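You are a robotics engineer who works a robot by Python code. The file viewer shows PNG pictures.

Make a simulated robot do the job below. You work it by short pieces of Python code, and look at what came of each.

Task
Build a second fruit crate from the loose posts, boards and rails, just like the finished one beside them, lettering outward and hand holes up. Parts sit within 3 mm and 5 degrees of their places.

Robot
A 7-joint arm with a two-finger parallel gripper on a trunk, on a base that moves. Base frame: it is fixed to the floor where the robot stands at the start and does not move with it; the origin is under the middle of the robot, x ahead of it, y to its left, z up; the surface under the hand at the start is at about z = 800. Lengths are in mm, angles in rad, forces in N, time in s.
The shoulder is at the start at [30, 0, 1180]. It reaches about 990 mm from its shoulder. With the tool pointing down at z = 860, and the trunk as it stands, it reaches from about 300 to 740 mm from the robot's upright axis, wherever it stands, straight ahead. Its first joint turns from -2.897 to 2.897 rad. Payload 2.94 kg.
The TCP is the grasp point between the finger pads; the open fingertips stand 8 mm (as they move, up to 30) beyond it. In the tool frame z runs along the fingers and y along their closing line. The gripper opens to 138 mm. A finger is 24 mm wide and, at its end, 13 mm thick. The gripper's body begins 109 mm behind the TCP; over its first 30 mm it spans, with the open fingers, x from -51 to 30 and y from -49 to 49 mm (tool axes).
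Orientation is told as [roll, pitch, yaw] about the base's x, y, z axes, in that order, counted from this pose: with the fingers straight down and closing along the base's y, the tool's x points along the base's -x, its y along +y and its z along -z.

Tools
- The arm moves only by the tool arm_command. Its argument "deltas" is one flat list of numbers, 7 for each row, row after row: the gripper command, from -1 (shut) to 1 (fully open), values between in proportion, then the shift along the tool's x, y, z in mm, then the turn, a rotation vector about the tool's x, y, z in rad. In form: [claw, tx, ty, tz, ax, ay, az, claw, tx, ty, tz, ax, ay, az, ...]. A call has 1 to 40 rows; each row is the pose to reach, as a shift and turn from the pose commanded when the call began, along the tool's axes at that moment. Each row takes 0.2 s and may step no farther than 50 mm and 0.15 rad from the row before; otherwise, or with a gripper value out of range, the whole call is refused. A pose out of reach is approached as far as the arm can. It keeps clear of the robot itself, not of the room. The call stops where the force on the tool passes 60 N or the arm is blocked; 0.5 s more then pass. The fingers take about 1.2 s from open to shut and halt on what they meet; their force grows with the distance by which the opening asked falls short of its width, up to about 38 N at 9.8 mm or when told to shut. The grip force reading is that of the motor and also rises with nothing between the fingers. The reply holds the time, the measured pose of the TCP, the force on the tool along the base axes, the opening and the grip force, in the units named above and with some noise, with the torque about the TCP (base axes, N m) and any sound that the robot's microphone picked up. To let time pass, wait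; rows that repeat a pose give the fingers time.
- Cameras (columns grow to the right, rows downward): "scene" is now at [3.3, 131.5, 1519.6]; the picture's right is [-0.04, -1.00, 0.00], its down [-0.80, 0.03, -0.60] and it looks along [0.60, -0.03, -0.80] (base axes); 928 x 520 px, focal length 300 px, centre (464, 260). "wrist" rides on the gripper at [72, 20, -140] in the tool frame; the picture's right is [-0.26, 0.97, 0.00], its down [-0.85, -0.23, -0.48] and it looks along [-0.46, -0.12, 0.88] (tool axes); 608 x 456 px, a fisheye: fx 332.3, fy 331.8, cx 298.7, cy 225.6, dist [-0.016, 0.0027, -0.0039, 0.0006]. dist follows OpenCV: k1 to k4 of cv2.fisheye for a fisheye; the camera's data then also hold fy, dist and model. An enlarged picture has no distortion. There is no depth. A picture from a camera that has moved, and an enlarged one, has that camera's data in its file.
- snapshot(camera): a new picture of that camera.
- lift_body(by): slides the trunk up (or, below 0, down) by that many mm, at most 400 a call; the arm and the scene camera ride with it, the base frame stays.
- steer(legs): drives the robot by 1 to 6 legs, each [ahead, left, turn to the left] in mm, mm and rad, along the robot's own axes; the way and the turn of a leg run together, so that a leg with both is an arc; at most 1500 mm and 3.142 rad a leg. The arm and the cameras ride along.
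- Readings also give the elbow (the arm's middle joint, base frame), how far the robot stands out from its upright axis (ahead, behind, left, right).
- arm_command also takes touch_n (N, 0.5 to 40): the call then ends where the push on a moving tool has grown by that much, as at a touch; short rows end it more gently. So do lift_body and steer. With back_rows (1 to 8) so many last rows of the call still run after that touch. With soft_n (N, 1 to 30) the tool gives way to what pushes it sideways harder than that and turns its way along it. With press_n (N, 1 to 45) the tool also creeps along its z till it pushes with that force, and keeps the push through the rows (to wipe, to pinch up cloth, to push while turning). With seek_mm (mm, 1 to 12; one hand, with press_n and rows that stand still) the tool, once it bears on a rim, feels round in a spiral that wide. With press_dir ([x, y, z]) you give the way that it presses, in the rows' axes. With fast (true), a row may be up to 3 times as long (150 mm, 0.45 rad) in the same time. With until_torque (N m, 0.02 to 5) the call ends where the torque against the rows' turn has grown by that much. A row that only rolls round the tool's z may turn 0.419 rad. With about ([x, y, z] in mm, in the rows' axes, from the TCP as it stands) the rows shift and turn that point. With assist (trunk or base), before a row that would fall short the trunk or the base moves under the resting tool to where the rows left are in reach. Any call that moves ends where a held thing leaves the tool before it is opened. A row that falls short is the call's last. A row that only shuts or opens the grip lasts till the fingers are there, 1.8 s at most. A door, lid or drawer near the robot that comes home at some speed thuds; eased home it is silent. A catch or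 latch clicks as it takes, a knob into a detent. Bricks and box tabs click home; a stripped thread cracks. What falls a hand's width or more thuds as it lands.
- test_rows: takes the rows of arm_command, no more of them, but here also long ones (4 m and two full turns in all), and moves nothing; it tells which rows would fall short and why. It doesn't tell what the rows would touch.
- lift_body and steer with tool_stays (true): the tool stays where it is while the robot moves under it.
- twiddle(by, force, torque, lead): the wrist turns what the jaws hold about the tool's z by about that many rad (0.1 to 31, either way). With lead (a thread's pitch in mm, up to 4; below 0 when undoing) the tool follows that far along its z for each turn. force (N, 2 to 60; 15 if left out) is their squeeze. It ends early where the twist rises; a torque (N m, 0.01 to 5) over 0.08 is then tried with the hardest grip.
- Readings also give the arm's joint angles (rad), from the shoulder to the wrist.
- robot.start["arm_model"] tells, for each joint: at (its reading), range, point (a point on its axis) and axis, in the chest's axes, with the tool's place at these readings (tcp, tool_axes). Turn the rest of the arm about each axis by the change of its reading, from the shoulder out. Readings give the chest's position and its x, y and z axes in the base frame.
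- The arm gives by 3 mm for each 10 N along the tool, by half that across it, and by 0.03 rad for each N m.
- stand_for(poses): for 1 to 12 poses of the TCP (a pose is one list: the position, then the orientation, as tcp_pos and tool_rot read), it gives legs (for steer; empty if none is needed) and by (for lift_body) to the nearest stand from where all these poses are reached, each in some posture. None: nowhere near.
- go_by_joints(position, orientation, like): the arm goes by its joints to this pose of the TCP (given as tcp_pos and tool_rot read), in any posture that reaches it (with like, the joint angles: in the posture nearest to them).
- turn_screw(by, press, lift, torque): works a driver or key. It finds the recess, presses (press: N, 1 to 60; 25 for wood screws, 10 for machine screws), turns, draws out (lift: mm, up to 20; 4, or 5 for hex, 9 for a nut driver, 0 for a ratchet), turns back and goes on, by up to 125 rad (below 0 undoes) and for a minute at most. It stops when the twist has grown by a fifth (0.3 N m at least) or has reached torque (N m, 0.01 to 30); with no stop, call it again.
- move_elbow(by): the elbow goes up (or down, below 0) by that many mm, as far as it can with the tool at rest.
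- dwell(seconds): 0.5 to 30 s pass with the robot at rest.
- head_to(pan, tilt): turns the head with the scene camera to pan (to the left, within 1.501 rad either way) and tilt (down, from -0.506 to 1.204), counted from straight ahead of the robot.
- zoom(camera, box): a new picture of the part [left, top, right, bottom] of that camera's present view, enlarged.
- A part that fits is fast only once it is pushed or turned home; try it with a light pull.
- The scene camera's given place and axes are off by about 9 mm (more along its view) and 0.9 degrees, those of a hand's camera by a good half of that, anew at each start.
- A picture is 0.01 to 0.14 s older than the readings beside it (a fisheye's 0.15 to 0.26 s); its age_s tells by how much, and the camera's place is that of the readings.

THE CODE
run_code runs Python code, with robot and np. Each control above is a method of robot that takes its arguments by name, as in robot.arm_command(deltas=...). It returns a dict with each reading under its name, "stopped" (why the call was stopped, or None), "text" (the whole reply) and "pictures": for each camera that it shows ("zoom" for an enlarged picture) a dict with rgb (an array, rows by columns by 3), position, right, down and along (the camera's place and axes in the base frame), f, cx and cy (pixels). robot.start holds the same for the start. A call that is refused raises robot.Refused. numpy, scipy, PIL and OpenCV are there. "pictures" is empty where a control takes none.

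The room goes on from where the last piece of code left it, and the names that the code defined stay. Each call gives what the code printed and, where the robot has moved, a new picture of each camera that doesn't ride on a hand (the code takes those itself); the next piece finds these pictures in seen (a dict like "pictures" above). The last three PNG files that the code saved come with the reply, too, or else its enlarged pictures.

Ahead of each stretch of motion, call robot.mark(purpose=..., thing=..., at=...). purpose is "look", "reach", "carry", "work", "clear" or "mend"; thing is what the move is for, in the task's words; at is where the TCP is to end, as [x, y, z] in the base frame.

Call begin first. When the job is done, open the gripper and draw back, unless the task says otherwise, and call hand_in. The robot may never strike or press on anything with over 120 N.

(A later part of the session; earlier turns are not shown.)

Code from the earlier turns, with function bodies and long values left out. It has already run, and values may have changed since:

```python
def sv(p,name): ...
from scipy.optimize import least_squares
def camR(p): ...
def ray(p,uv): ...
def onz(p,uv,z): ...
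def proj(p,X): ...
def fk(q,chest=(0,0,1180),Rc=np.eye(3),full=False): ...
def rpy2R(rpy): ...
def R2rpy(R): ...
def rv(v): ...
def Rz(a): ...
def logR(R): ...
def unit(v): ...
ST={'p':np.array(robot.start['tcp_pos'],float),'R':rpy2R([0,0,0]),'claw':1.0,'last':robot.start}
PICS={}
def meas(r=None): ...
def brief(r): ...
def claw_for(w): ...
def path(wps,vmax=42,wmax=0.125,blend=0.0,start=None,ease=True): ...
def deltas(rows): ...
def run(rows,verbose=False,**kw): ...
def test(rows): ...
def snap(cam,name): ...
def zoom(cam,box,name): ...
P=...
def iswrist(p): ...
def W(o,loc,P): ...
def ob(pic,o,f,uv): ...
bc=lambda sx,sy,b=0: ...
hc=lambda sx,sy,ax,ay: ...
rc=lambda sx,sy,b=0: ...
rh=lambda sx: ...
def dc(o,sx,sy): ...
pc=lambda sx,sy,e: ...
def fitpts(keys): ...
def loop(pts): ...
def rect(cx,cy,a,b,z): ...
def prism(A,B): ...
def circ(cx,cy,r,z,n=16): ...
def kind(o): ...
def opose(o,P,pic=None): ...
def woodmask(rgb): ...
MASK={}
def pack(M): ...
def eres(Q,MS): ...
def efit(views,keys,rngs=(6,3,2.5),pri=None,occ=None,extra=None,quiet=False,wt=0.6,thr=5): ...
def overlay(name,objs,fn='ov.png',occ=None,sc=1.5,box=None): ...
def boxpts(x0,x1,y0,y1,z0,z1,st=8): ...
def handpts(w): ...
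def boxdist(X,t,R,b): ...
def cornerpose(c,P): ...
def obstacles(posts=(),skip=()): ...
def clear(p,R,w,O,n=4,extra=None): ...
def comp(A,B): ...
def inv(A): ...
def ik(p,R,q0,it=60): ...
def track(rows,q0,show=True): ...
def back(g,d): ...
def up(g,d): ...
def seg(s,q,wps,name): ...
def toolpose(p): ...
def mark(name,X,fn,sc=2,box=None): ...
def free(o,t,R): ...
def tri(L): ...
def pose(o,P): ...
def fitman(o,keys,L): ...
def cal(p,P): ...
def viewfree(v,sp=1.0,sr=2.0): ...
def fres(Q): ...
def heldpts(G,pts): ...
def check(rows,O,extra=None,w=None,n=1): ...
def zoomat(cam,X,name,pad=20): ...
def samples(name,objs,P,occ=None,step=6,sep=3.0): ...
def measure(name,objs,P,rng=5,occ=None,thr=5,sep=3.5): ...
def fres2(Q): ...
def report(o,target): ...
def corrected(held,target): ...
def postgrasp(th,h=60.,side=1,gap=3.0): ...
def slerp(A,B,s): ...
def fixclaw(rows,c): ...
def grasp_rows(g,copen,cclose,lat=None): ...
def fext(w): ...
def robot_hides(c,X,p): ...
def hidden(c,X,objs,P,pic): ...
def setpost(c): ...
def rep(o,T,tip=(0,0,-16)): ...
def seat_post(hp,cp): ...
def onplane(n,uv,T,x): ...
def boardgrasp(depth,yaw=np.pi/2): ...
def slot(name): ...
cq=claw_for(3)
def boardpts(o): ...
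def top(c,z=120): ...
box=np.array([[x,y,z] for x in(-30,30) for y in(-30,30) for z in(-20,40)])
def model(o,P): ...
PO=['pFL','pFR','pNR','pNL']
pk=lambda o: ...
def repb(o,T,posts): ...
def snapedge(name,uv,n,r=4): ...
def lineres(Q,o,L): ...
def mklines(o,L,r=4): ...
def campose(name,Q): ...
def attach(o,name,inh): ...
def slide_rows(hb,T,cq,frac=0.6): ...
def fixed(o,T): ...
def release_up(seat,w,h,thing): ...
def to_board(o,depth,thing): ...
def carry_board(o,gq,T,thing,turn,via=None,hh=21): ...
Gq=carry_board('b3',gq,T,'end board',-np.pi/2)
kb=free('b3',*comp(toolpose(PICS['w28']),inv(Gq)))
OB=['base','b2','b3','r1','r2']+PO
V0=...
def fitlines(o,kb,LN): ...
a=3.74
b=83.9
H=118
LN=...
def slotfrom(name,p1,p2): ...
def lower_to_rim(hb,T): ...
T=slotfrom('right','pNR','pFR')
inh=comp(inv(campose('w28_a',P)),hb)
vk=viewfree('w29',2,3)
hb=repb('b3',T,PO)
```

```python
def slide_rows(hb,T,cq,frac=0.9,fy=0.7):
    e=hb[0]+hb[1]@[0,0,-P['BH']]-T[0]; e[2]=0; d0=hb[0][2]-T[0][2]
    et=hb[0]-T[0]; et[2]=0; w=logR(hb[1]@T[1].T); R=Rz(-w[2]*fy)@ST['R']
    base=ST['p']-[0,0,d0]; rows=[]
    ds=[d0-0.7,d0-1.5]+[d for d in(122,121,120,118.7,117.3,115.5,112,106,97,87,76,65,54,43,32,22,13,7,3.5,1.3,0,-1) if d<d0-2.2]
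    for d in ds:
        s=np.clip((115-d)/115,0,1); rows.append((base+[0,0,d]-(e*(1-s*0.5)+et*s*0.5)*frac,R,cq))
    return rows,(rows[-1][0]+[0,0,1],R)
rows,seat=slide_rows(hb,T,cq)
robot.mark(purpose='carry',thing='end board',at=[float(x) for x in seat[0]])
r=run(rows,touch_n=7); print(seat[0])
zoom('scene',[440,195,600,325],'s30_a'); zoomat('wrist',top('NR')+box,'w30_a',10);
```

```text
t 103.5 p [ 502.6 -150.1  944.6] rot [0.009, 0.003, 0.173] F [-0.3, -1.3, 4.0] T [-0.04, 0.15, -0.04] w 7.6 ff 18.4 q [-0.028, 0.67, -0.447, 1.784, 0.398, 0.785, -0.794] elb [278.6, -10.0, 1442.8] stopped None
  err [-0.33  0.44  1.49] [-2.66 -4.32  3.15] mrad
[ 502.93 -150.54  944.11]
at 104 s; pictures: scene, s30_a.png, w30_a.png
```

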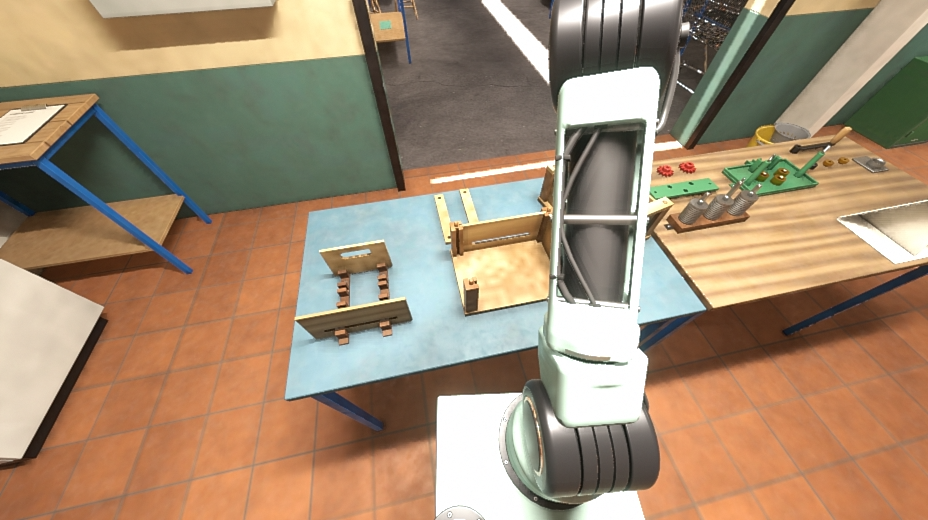

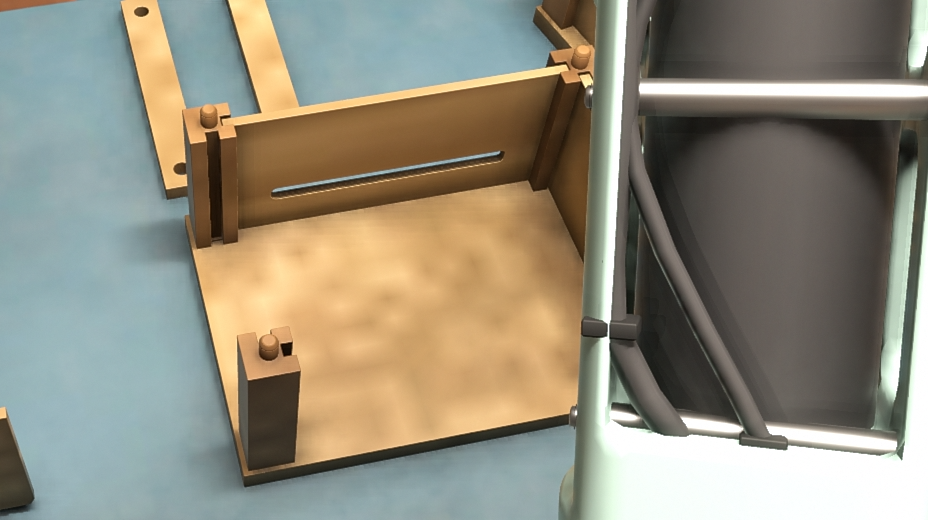

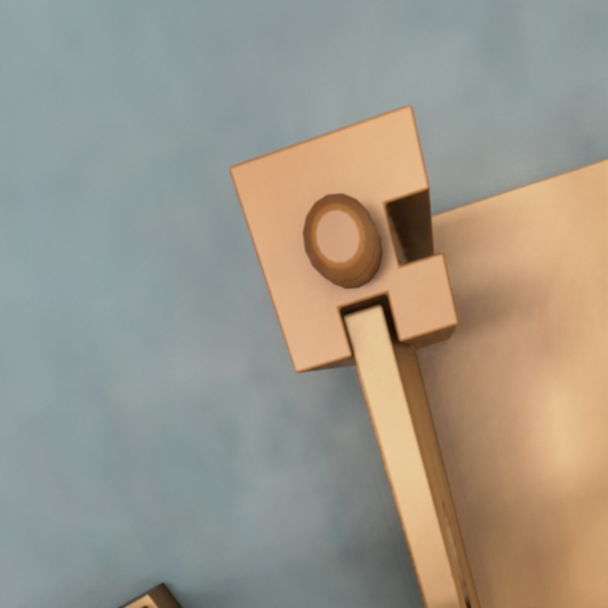

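```python
fixed('b3',T)
release_up(seat,38,40,'end board')
gq=to_board('b4',17,'end board'); snap('wrist','w31');
```

```text
t 105.6 p [ 503.6 -149.8  983.8] rot [0.007, 0.003, 0.173] F [0.0, 0.2, -0.1] T [0.02, 0.01, 0.0] w 37.8 ff 0.0 q [-0.051, 0.604, -0.473, 1.765, 0.353, 0.866, -0.757] elb [261.1, -5.6, 1461.5] stopped None
  err [ 0.67  0.74 -0.31] [-4.63 -4.67  3.16] mrad
0:23.1f/b3 1:32.3f/b3 2:59.3f/b3 3:65.3f/b2 4:58.0f/b2 5:52.0f/b2 6:42.8f/FLpin 7:26.2f/FLpin 8:36.4f/FLpin 9:68.9f/FL 10:70.2f/b4 11:51.4f/b4 12:50.3f/b4 13:49.7f/b4 14:27.0f/b4 15:15.2f/b4 16:15.2f/b4 17:15.2f/b4
 maxerr 0.0 end q [-0.73  0.93 -0.04  1.21  0.04  1.   -1.05] elbow [ 259.15  204.86 1367.13] margin [2.13 1.13 2.09 0.74 2.52 0.91 1.95]
t 110.9 p [499.6 405.9 934.7] rot [0.002, 0.0, 1.743] F [-0.2, 0.7, 0.0] T [-0.04, 0.0, -0.04] w 7.5 ff 32.3 q [-0.731, 0.929, -0.031, 1.216, 0.03, 0.998, -1.047] elb [261.4, 205.3, 1367.2] stopped None
  err [-0.27  0.54 -0.68] [-0.34  1.97  3.02] mrad
at 111 s; pictures: scene, w31.png
```

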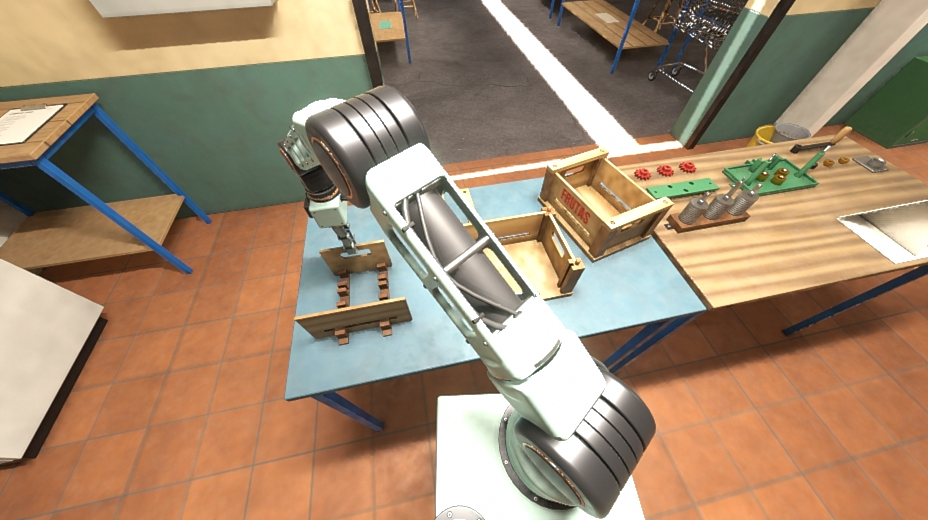

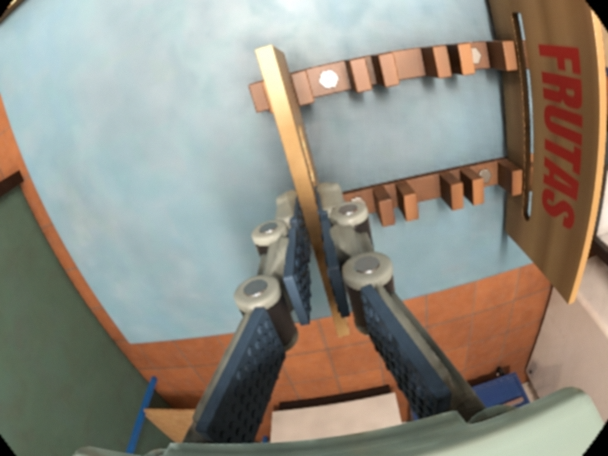

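```python
T=slotfrom('left','pNL','pFL'); Gq=carry_board('b4',gq,T,'end board',-np.pi/2,hh=20)
snap('wrist','w32'); zoomat('wrist',top('NL')+box,'w32_a',10); zoom('wrist',[60,0,480,400],'w32_c'); zoom('wrist',[270,170,380,350],'w32_b'); zoom('scene',[430,170,530,320],'s32_a')
kb=free('b4',*comp(toolpose(PICS['w32']),inv(Gq))); OB=['base','b2','b3','b4','r1','r2']+PO
sv(PICS['w32_a'],'o1.png'); sv(PICS['w32_b'],'o2.png'); sv(PICS['s32_a'],'o3.png')
```

```text
21
0:15.5h/table 1:45.1h/table 2:84.2h/table 3:122.4h/table 4:156.6h/table 5:142.7h/FL 6:125.6h/FL 7:113.9h/FL 8:108.2h/FL 9:108.4h/FL 10:90.2h/NL 11:72.3h/NL 12:56.8h/NL 13:44.5h/NL 14:33.0h/NLpin 15:21.9h/NLpin 16:7.6h/FLpin 17:3.7h/NLpin 18:3.7h/NLpin 19:3.7h/NLpin 20:3.7h/NLpin
 maxerr 0.0 end q [-0.63  0.29 -0.44  1.87  0.15  1.01 -0.04] elbow [ 145.11   66.32 1515.34] margin [2.13 1.14 2.13 0.7  2.71 0.74 1.94]
every row is in reach
Traceback (most recent call last):
  File "code75", line 1, in <module>
    T=slotfrom('left','pNL','pFL'); Gq=carry_board('b4',gq,T,'end board',-np.pi/2,hh=20)
                                       ~~~~~~~~~~~^^^^^^^^^^^^^^^^^^^^^^^^^^^^^^^^^^^^^^
  File "code69", line 8, in carry_board
    assert m>4 and 'every row' in tr['text']
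           ^^^^^^^^^^^^^^^^^^^^^^^^^^^^^^^^^
AssertionError
at 111 s; pictures: scene
```

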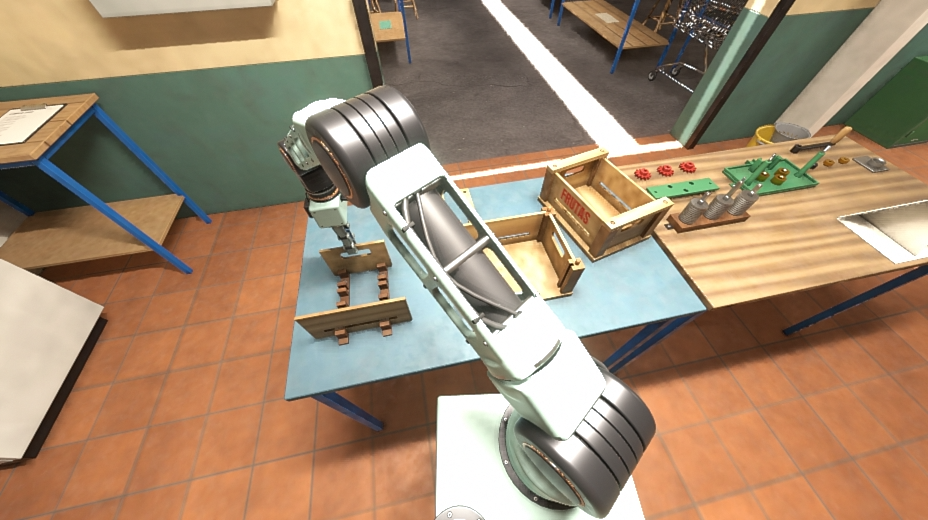

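```python
Gq=carry_board('b4',gq,T,'end board',-np.pi/2,hh=21)
snap('wrist','w32'); zoomat('wrist',top('NL')+box,'w32_a',10); zoom('wrist',[60,0,480,400],'w32_c'); zoom('wrist',[270,170,380,350],'w32_b'); zoom('scene',[430,170,530,320],'s32_a')
kb=free('b4',*comp(toolpose(PICS['w32']),inv(Gq))); OB=['base','b2','b3','b4','r1','r2']+PO
sv(PICS['w32_a'],'o1.png'); sv(PICS['w32_b'],'o2.png'); sv(PICS['w32_c'],'o3.png')
```

```text
21
0:15.6h/table 1:45.2h/table 2:84.4h/table 3:122.7h/table 4:157.2h/table 5:143.2h/FL 6:126.0h/FL 7:114.3h/FL 8:108.6h/FL 9:108.7h/FL 10:90.7h/NL 11:72.9h/NL 12:57.5h/NL 13:45.3h/NL 14:33.7h/NLpin 15:22.7h/NLpin 16:8.6h/FLpin 17:4.4h/FLpin 18:4.4h/FLpin 19:4.4h/FLpin 20:4.4h/FLpin
 maxerr 0.0 end q [-0.63  0.29 -0.44  1.87  0.15  1.01 -0.04] elbow [ 144.74   66.04 1515.53] margin [2.13 1.14 2.13 0.7  2.71 0.74 1.94]
every row is in reach
t 115.5 p [ 455.9  114.1 1086.5] rot [0.006, 0.003, 0.166] F [1.0, 0.3, -0.9] T [0.01, 0.0, 0.0] w 7.5 ff 31.9 q [-0.611, 0.288, -0.412, 1.878, 0.14, 1.005, -0.028] elb [147.5, 61.3, 1515.4] stopped None
  err [-0.    1.69  0.07] [ 3.75  3.67 -1.02] mrad
at 116 s; pictures: scene, o1.png, o2.png, o3.png
```

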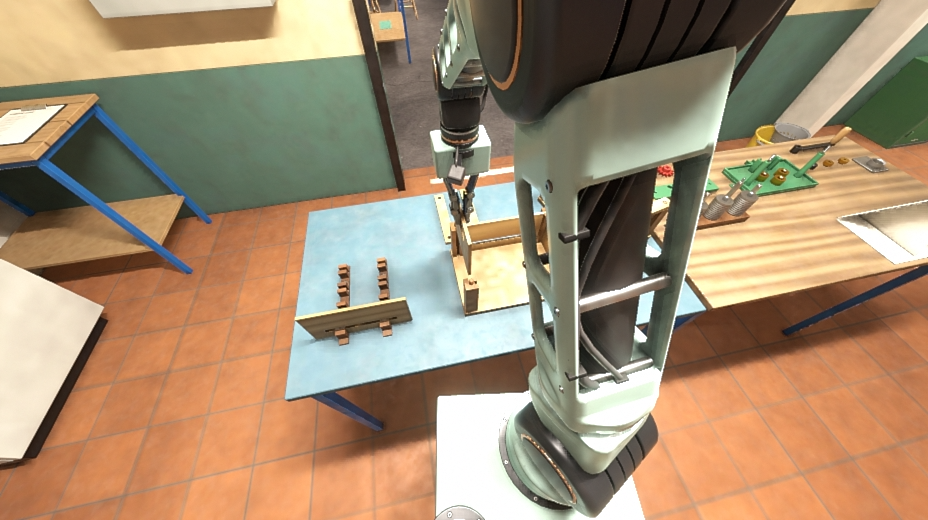

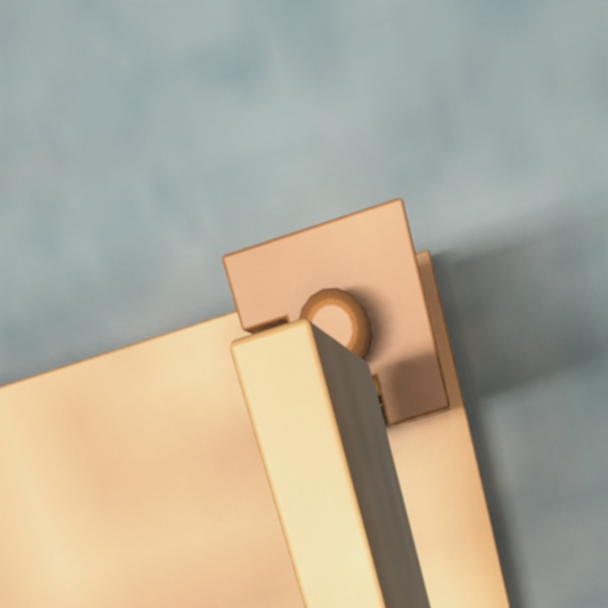

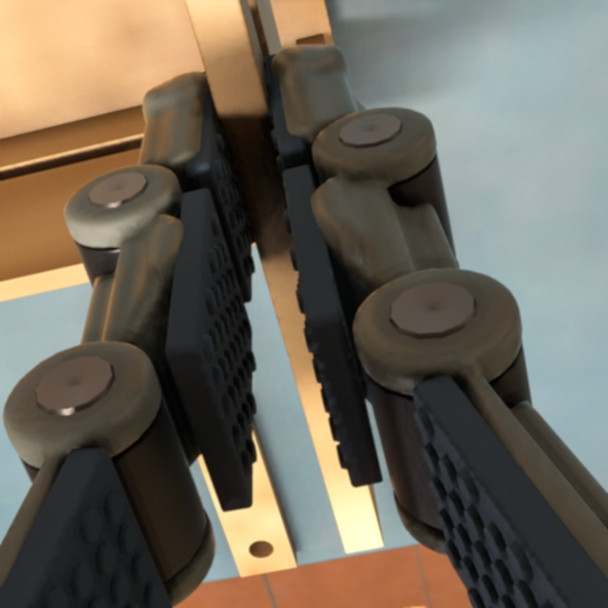

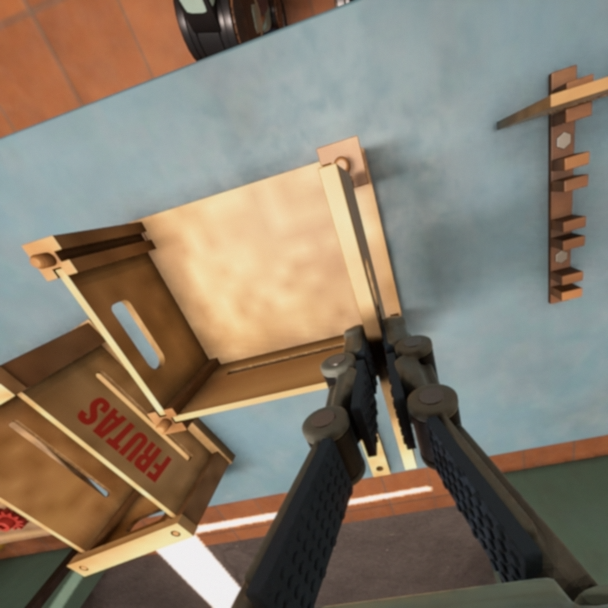

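```python
zoom('scene',[440,205,495,300],'s32_b')
vk=viewfree('w32',2,3)+viewfree('s32',1,1.5)
V0={'w32_a':['base','pNL'],'w32_c':['base','pFR','pNR','pNL'],'s32_a':['base','pFL','pNL','r1'],'s32_b':['pFL','pNL','base']}
efit(V0,vk+pk('pFL')+pk('pFR')+pk('pNL')+pk('pNR'),rngs=(8,4,2.5),occ=OB,thr=3)
kb=free('b4',*comp(campose('w32_a',P),inh))
overlay('w32_a',OB,'o1.png',sc=1);overlay('s32_b',OB,'o3.png',sc=2,box=(250,0,700,520))
```

```text
w32v0=1.00±0.34 w32v1=-0.35±0.48 w32v2=0.14±0.39 w32v3=1.76±1.00 w32v4=-7.10±0.87 w32v5=-1.90±0.93 s32v0=-0.01±0.63 s32v1=0.10±0.65 s32v2=0.16±0.83 s32v3=-0.23±0.81 s32v4=-0.23±0.80 s32v5=-0.68±1.07 pFLf0=-0.11±0.21 pFLf1=0.18±0.17 pFLf5=0.55±6.43 pFRf0=0.05±0.24 pFRf1=-0.06±0.23 pFRf5=-3.50±11.40 pNLf0=0.51±0.10 pNLf1=-0.28±0.13 pNLf5=0.70±3.03 pNRf0=-0.16±0.20 pNRf1=-0.02±0.24 pNRf5=2.30±10.20
w32_a/base:101,0.28 w32_a/pNL:144,0.25 w32_c/base:51,0.22 w32_c/pFR:49,0.64 w32_c/pNL:15,1.22 w32_c/pNR:99,0.28 s32_a/base:7,0.37 s32_a/pFL:52,0.24 s32_a/pNL:65,0.21 s32_a/r1:34,0.14 s32_b/base:5,0.98 s32_b/pFL:92,0.32 s32_b/pNL:77,0.17
at 116 s; pictures: s32_b.png, o1.png, o3.png
```

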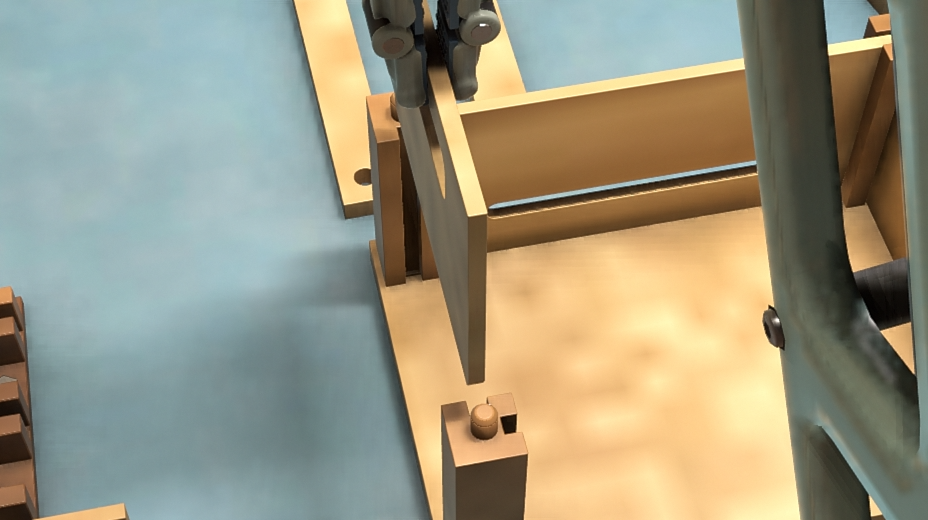

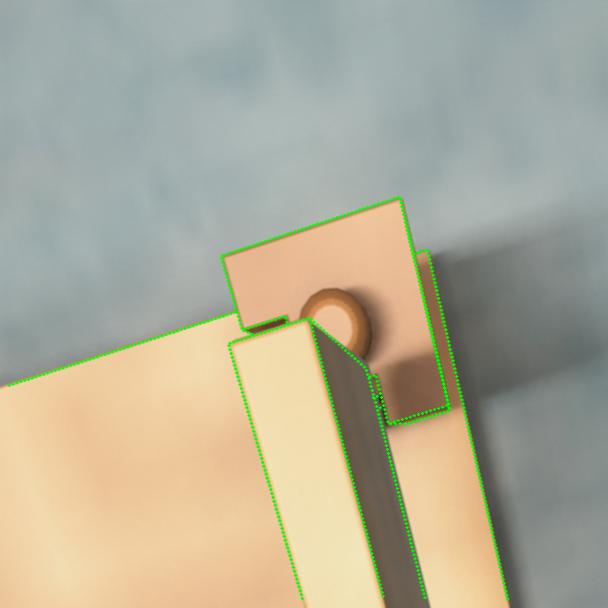

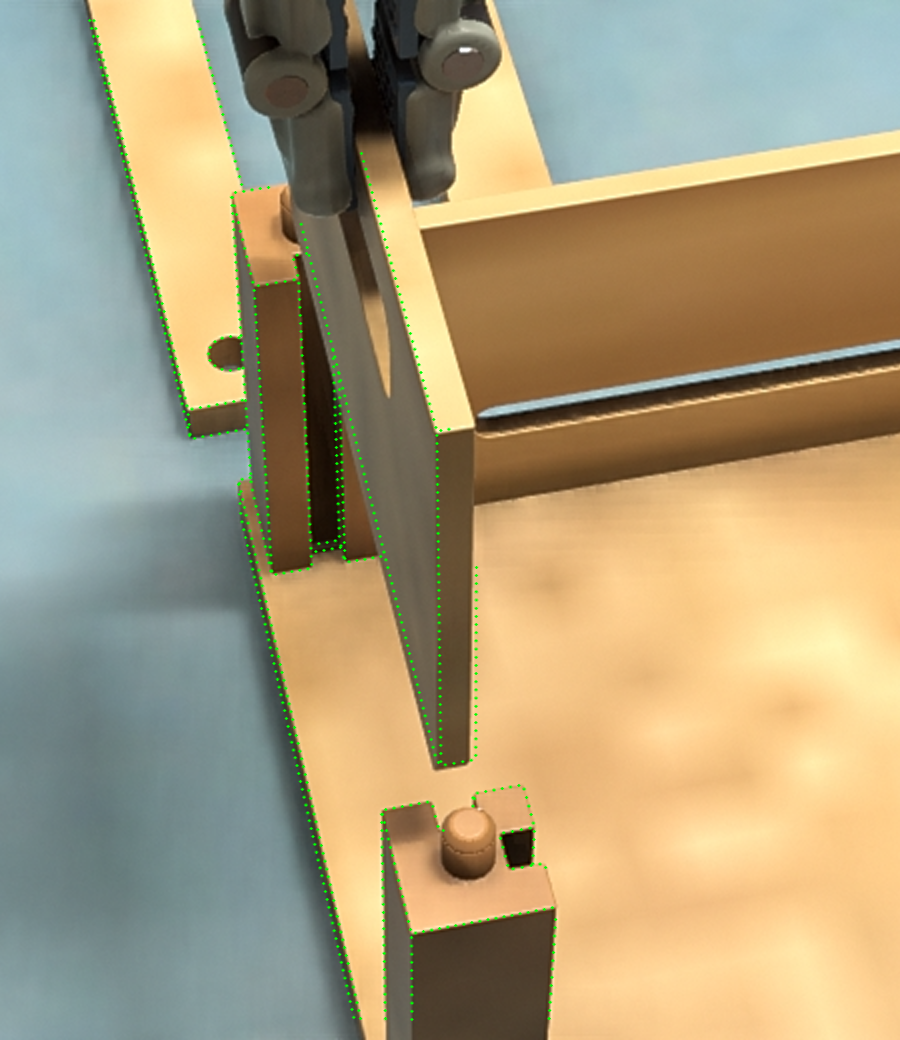

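```python
LN=mklines('b4',[('w32_a',(a,-b,0),(a,b,0),[(237,365),(270,480),(304,598)]),('w32_a',(-a,-b,0),(-a,b,0),[(316,340),(349,470),(382,598)]),('w32_a',(a,-b,0),(-a,-b,0),[(250,336),(295,322)]),
 ('w32_a',(-a,-b,0),(-a,-b,-H),[(325,333),(355,355)]),('w32_a',(-a,-b,-H),(-a,b,-H),[(394,455),(410,520),(428,595)]),
 ('w32_b',(a,b,0),(-a,b,0),[(365,551)]),('w32_b',(a,-b,0),(a,b,0),[(300,390),(340,535)]),('w32_b',(-a,-b,0),(-a,b,0),[(379,525)]),
 ('s32_b',(a,-b,0),(-a,-b,0),[(478,215)]),('s32_b',(-a,-b,0),(-a,b,0),[(440,110),(463,195)]),('s32_b',(a,-b,0),(a,b,0),[(462,125),(481,190)]),('s32_b',(a,-b,0),(a,-b,-H),[(487,270),(485,365)]),('s32_b',(-a,-b,-H),(-a,b,-H),[(410,155),(445,295),(462,362)])],r=3)
fitlines('b4',kb,LN)
PICS['s32_b']['auto']=False; MASK['s32_b']=[[(355,0),(510,0),(480,105),(390,110)],[(730,0),(928,0),(928,520),(790,520)]]
V0['s32_b']=['pFL','pNL','base','r1']; V0['w32_c']=['base','pFR','pNR','pNL','b2','b3']
efit(V0,kb+vk+pk('pFL')+pk('pFR')+pk('pNL')+pk('pNR'),rngs=(5,3,2.5),occ=OB,thr=3,extra=lambda Q:lineres(Q,'b4',LN)*1.0)
print(lineres(P,'b4',LN)); T=slotfrom('left','pNL','pFL'); hb=repb('b4',T,PO)
overlay('w32_c',OB,'o1.png',sc=2,box=(0,100,450,450));overlay('s32_b',OB,'o3.png',sc=2,box=(250,0,700,520))
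```

```text
[ 0.   -0.32 -0.44  4.22  6.04  0.5 ] [ 1.04 -1.66 -1.44  0.59  0.61  0.84 -1.07  0.25  1.63 -1.16  0.89  0.99  0.87  0.27  0.11  0.19  0.8   0.7  -1.17 -0.7  -0.94 -0.7   1.43  1.28 -2.11 -1.3
 -0.89]
b4f0=-0.22±0.20 b4f1=-0.28±0.26 b4f2=-0.49±0.33 b4f3=3.05±2.83 b4f4=5.13±1.19 b4f5=1.45±1.15 w32v0=1.25±0.29 w32v1=-0.38±0.39 w32v2=0.23±0.25 w32v3=2.01±0.95 w32v4=-7.14±0.77 w32v5=-3.17±0.81 s32v0=0.31±0.54 s32v1=0.21±0.61 s32v2=0.20±0.81 s32v3=-0.07±0.73 s32v4=-0.50±0.65 s32v5=0.33±0.85 pFLf0=-0.11±0.21 pFLf1=0.28±0.15 pFLf5=0.53±6.48 pFRf0=0.06±0.24 pFRf1=-0.10±0.23 pFRf5=-4.34±11.53 pNLf0=0.46±0.10 pNLf1=-0.29±0.13 pNLf5=2.49±2.93 pNRf0=-0.04±0.19 pNRf1=-0.03±0.23 pNRf5=0.11±10.04
w32_a/base:102,0.27 w32_a/pNL:149,0.25 w32_c/b2:59,0.33 w32_c/b3:74,0.42 w32_c/base:52,0.23 w32_c/pFR:46,0.72 w32_c/pNL:15,1.21 w32_c/pNR:99,0.25 s32_a/base:7,0.38 s32_a/pFL:52,0.25 s32_a/pNL:63,0.19 s32_a/r1:34,0.11 s32_b/base:5,0.82 s32_b/pFL:91,0.34 s32_b/pNL:79,0.22 s32_b/r1:36,0.09
[ 0.86 -1.85 -1.63  0.48  0.48  0.71 -0.99  0.32  1.62 -1.11  0.61  0.71  0.58  0.23 -0.05  0.03  0.65  0.37 -0.13  0.18  0.06  0.17  0.73  0.95 -1.36 -0.83
 -0.56]
b4 offset in target frame [ -1.91  -2.06 140.77] rot mrad [ 3.79 -6.67 -2.16] | base axes [ -2.35   1.53 140.77]
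 corner 1 vs slot [-0.94 -1.61 23.09]  post off [0.   0.39 2.  ]
 corner -1 vs slot [-1.3  -1.61 22.45]  post off [ 0.   -0.39  2.  ]
at 116 s; pictures: o1.png, o3.png
```

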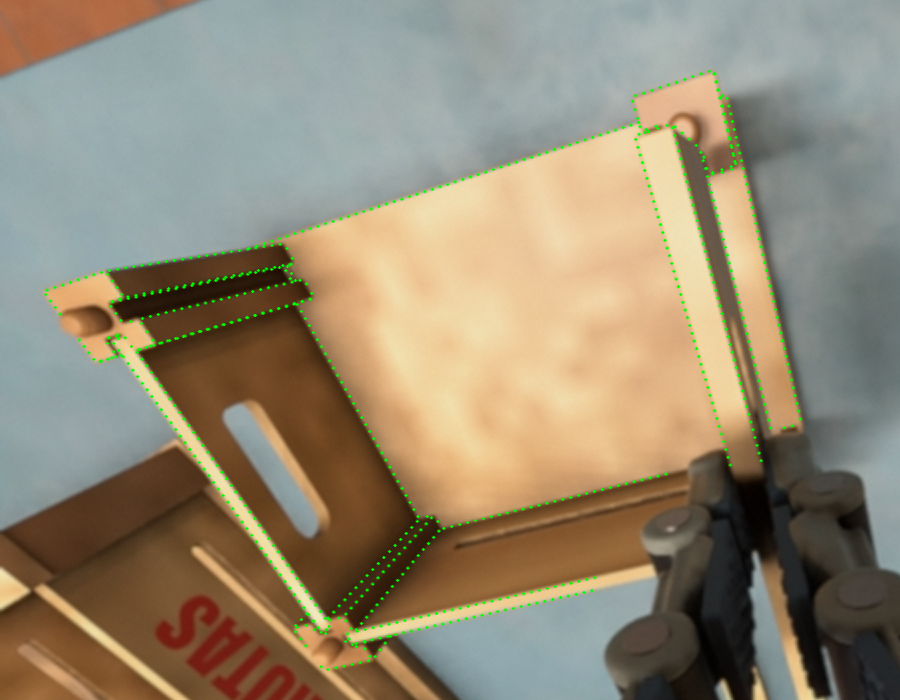

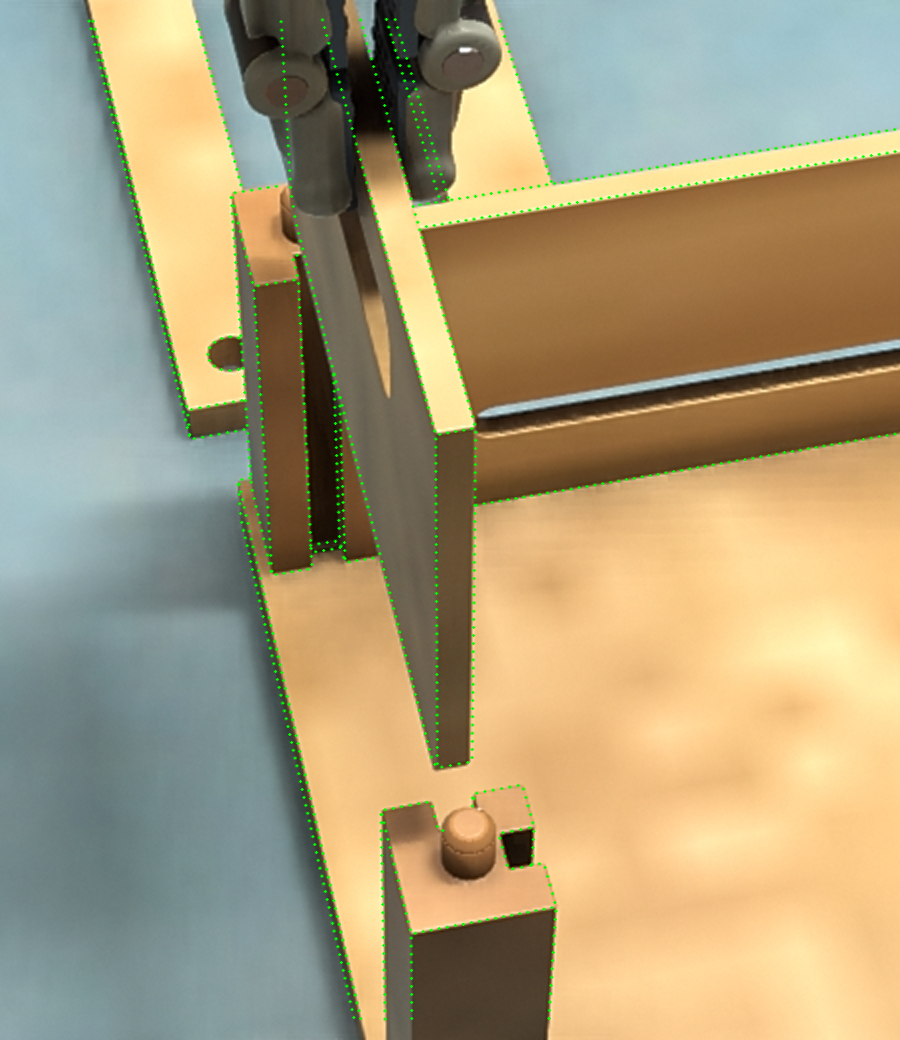

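```python
inh=comp(inv(campose('w32_a',P)),hb)
lower_to_rim(hb,T)
zoomat('wrist',top('NL')+box,'w33_a',10); zoom('wrist',[60,0,480,400],'w33_c'); zoom('scene',[440,205,495,300],'s33_b')
PICS['s33_b']['auto']=False; MASK['s33_b']=[[(355,0),(510,0),(480,135),(390,140)],[(730,0),(928,0),(928,520),(790,520)]]
vk=viewfree('w33',2,3)+viewfree('s33',.5,1); attach('b4','w33_a',inh)
efit({'w33_a':['base','pNL'],'w33_c':['base','pNR','b3','b2'],'s33_b':['pFL','pNL','r1','b4']},vk,rngs=(8,4,2.5),occ=OB,thr=3)
hb=repb('b4',T,PO); print(toolpose(PICS['w33_a'])[0]-ST['p'])
overlay('w33_a',OB,'o1.png',sc=1.2); overlay('s33_b',OB,'o2.png',sc=2.5,box=(330,60,600,480))
```

```text
t 117.2 p [ 457.4  112.1 1069.2] rot [0.004, 0.003, 0.166] F [0.4, -0.3, -0.8] T [-0.01, -0.02, -0.03] w 7.5 ff 31.7 q [-0.595, 0.318, -0.405, 1.894, 0.155, 0.962, -0.047] elb [154.1, 69.7, 1514.3] stopped None
  err [-0.9   1.28 -0.45] [-4.17 -1.51 -3.17] mrad
w33v0=-0.91±0.15 w33v1=0.22±0.20 w33v2=-0.36±0.17 w33v3=3.77±0.54 w33v4=-1.32±0.45 w33v5=1.55±0.59 s33v0=-0.08±0.33 s33v1=0.14±0.38 s33v2=0.03±0.47 s33v3=-0.17±0.49 s33v4=0.04±0.42 s33v5=0.04±0.71
w33_a/base:104,0.29 w33_a/pNL:134,0.26 w33_c/b2:66,0.33 w33_c/b3:80,0.47 w33_c/base:61,0.20 w33_c/pNR:89,0.27 s33_b/b4:127,0.19 s33_b/pFL:85,0.34 s33_b/pNL:79,0.20 s33_b/r1:36,0.09
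b4 offset in target frame [  1.     0.08 123.82] rot mrad [ 4.76  1.34 -1.9 ] | base axes [  0.24  -0.97 123.82]
 corner 1 vs slot [1.   0.64 6.22]  post off [0.   0.39 2.  ]
 corner -1 vs slot [0.68 0.64 5.42]  post off [ 0.   -0.39  2.  ]
[ 0.44  1.61 -0.76]
at 117 s; pictures: scene, s33_b.png, o1.png, o2.png
```

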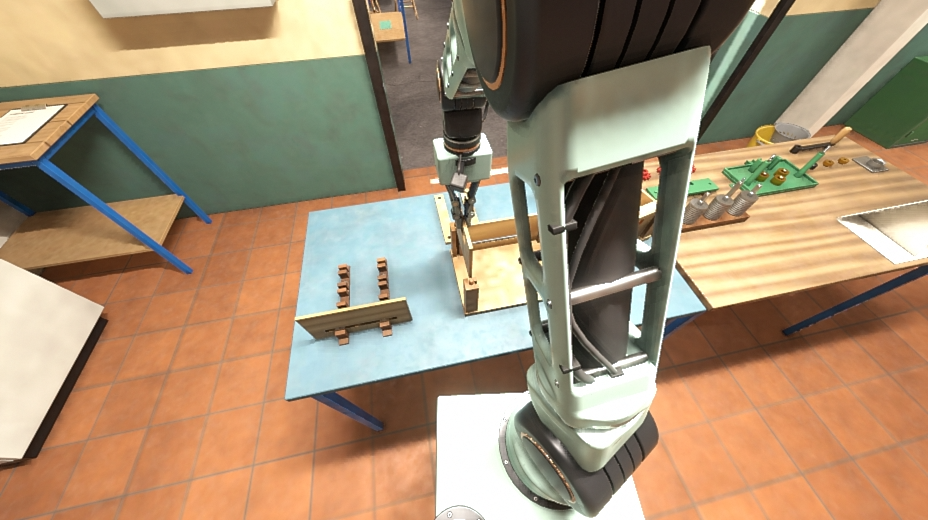

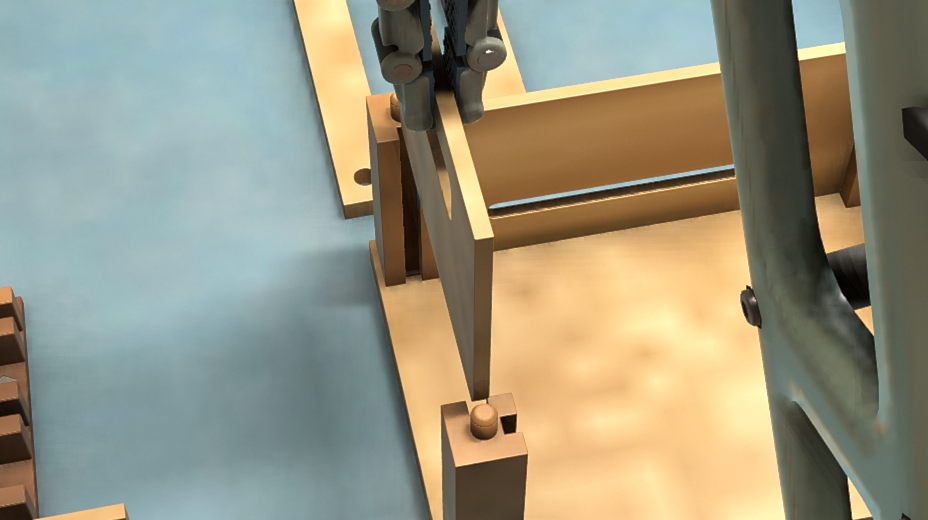

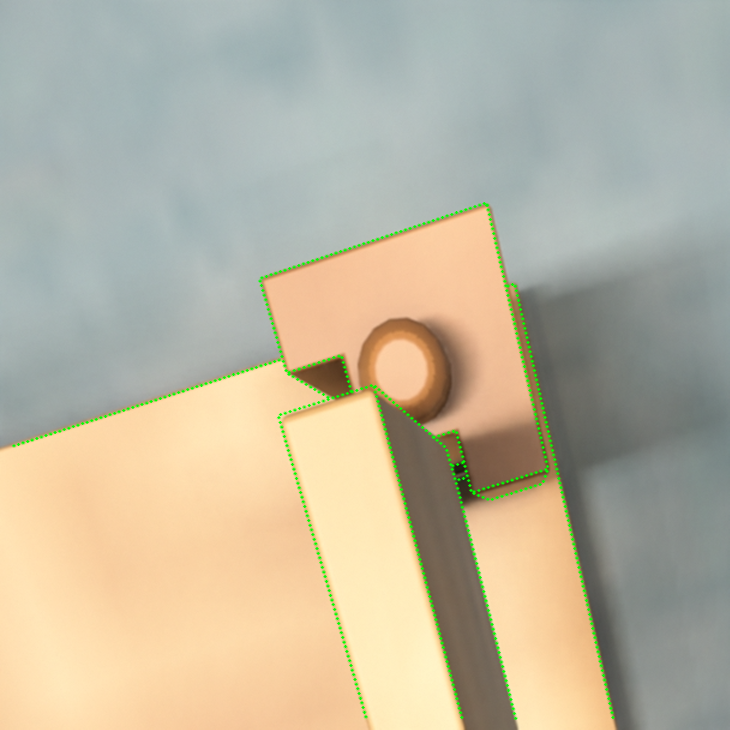

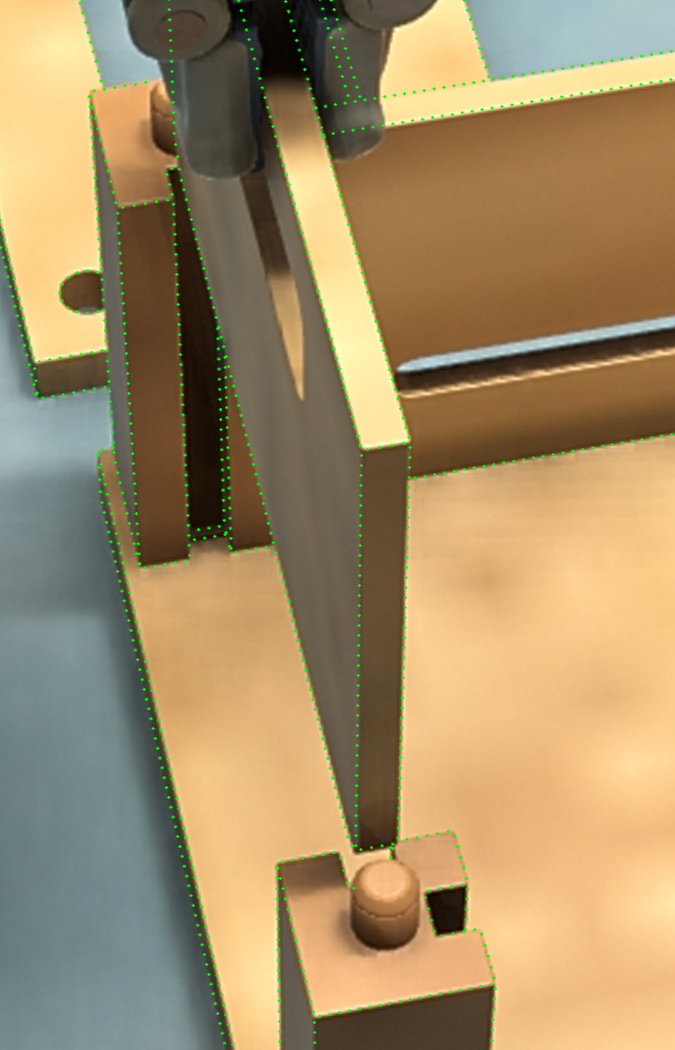

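```python
rows,seat=slide_rows(hb,T,cq)
robot.mark(purpose='carry',thing='end board',at=[float(x) for x in seat[0]])
r=run(rows,touch_n=7); print(seat[0])
zoom('scene',[440,195,600,325],'s34_a'); zoomat('wrist',top('NL')+box,'w34_a',10);
```

```text
t 124.1 p [456.8 112.9 944.9] rot [0.004, 0.001, 0.166] F [1.0, -0.3, 0.8] T [-0.04, 0.01, 0.02] w 7.5 ff 32.1 q [-0.543, 0.539, -0.349, 1.993, 0.298, 0.658, -0.164] elb [219.7, 101.7, 1476.8] stopped None
  err [-1.05  1.31  0.07] [-3.83 -3.48 -4.51] mrad
[457.85 111.59 945.83]
at 124 s; pictures: scene, s34_a.png, w34_a.png
```

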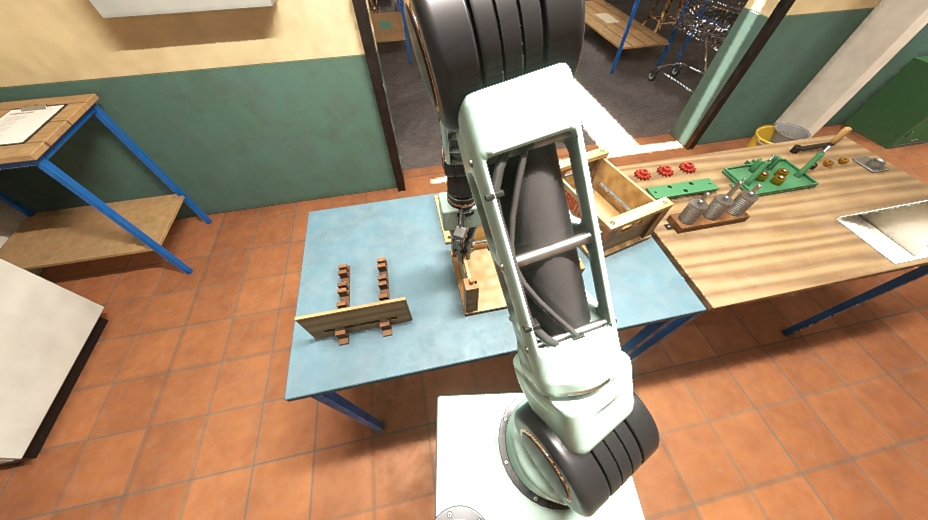

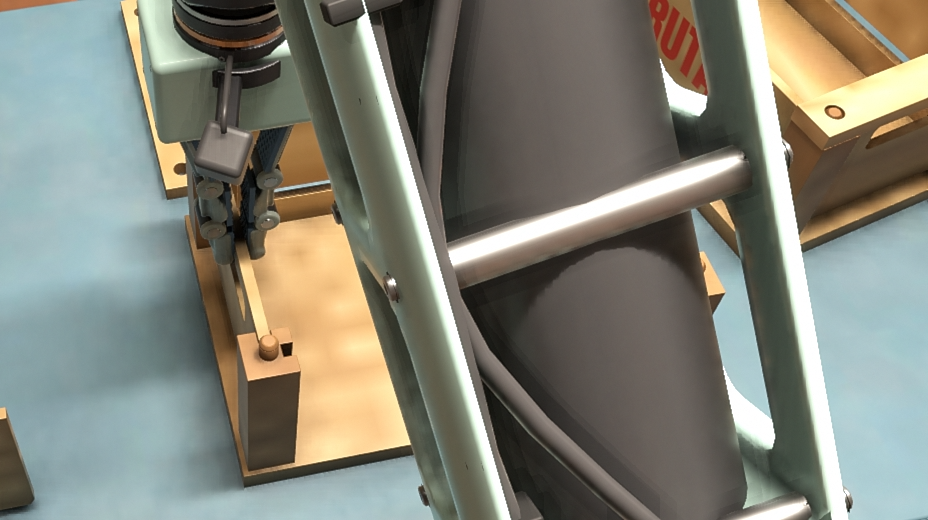

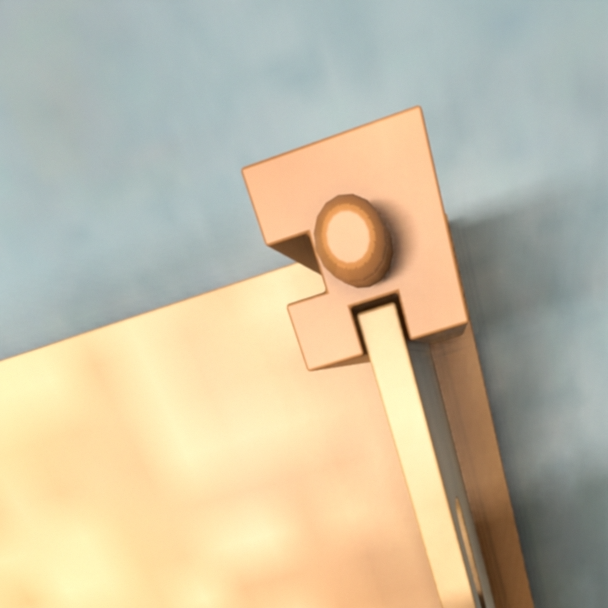

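```python
fixed('b4',T)
release_up(seat,38,40,'end board')
gq=to_board('b1',28,'long board'); snap('wrist','w35')
T=slotfrom('near','pNL','pNR')
Gq=comp(inv(pose('b1',P)),gq); print(Gq[0],R2rpy(comp(T,Gq)[1]))
```

```text
t 125.3 p [459.4 111.5 986.8] rot [0.009, 0.005, 0.175] F [-0.5, 0.3, 0.0] T [-0.01, 0.05, 0.01] w 37.6 ff 0.1 q [-0.564, 0.459, -0.377, 1.967, 0.248, 0.764, -0.134] elb [196.4, 89.8, 1485.4] stopped None
  err [ 1.55 -0.09  0.97] [0.42 1.3  4.48] mrad
0:26.8f/b4 1:39.2f/b4 2:49.6f/b4 3:60.7f/b4 4:71.2f/b1 5:59.8f/b1 6:54.7f/b1 7:53.1f/b1 8:52.3f/b1 9:51.5f/b1 10:50.8f/b1 11:50.5f/b1 12:44.3f/b1 13:17.0f/b1 14:15.1f/b1 15:15.0f/b1 16:15.0f/b1
 maxerr 0.0 end q [-0.89  0.61  0.04  1.88 -0.03  0.65 -0.8 ] elbow [ 175.55  181.66 1454.96] margin [1.98 1.45 2.19 0.58 2.62 1.19 2.2 ]
t 129.6 p [315.6 374.8 923.6] rot [0.0, -0.001, 1.736] F [0.3, -0.3, 0.5] T [0.04, 0.03, 0.02] w 7.6 ff 15.3 q [-0.901, 0.611, 0.021, 1.892, -0.019, 0.637, -0.803] elb [174.7, 182.9, 1454.1] stopped None
  err [-0.69  0.8  -0.78] [ 0.99  0.17 -3.86] mrad
[-0.01  0.   -1.1 ] [ 0.01  0.   -1.4 ]
at 130 s; pictures: scene, w35.png
```

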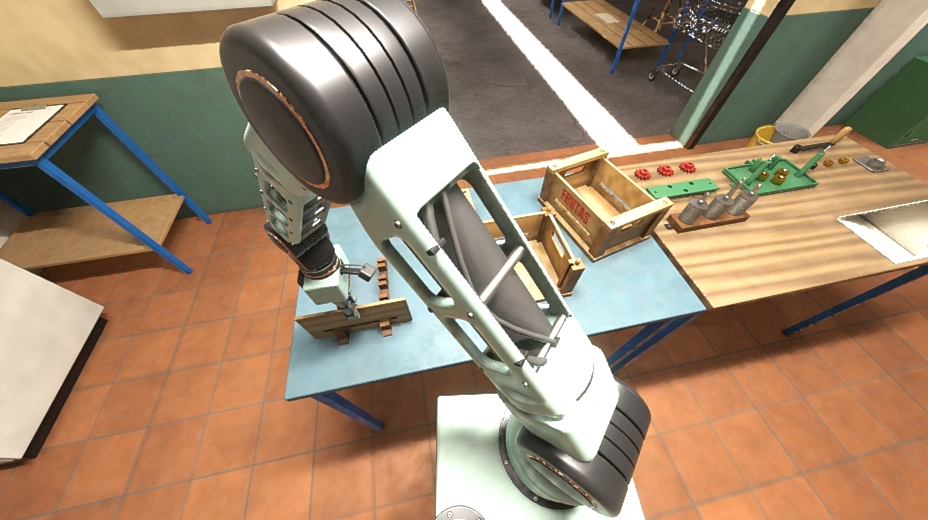

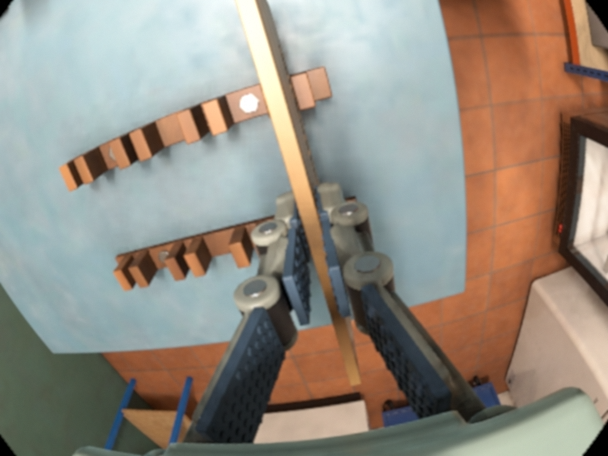

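```python
P['b1l']=0.
Gq=carry_board('b1',gq,T,'long board',-np.pi,via=(405,185),hh=22)
snap('wrist','w36'); zoomat('wrist',top('NL')+box,'w36_a',10); zoom('wrist',[130,0,560,400],'w36_c'); zoom('wrist',[280,200,390,400],'w36_b'); zoom('scene',[450,220,600,325],'s36_a')
kb=free('b1',*comp(toolpose(PICS['w36']),inv(Gq))); OB=['base','b1','b2','b3','b4','r1','r2']+PO
sv(PICS['w36_a'],'o1.png'); sv(PICS['w36_c'],'o2.png'); sv(PICS['s36_a'],'o3.png')
```

```text
33
0:15.1h/table 1:43.4h/table 2:81.7h/table 3:119.3h/table 4:120.0h/NL 5:110.1h/NL 6:97.9h/NL 7:88.8h/NL 8:83.4h/NL 9:81.4h/NL 10:81.7h/NL 11:83.4h/NL 12:84.0h/NL 13:82.4h/NL 14:79.3h/NL 15:75.2h/NL 16:67.7h/FL 17:40.4h/FLpin 18:28.5h/FLpin 19:36.4h/NLpin 20:26.6h/NLpin 21:22.2h/NLpin 22:21.9h/NLpin 23:21.5h/NLpin 24:21.2h/NLpin 25:21.1h/NLpin 26:20.5h/NLpin 27:19.0h/NLpin 28:9.2h/NLpin 29:4.9h/NRpin 30:4.9h/NRpin 31:4.9h/NRpin 32:4.9h/NRpin
 maxerr 0.0 end q [-0.55  0.1  -0.67  2.15  0.08  0.91  1.23] elbow [  92.13   12.85 1535.47] margin [1.96 1.47 1.9  0.41 2.78 0.99 1.74]
would fall short: row 30, 31, 32, 33 (row 30: joint 6, 7 at its end (1 is at the shoulder); short by 2.0 mm and 0.716 rad; another posture of the arm reaches the last pose; with assist the robot looks for a place from which the rows are in reach)
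Traceback (most recent call last):
  File "code82", line 2, in <module>
    Gq=carry_board('b1',gq,T,'long board',-np.pi,via=(405,185),hh=22)
  File "code69", line 8, in carry_board
    assert m>4 and 'every row' in tr['text']
           ^^^^^^^^^^^^^^^^^^^^^^^^^^^^^^^^^
AssertionError
at 130 s; pictures: scene
```

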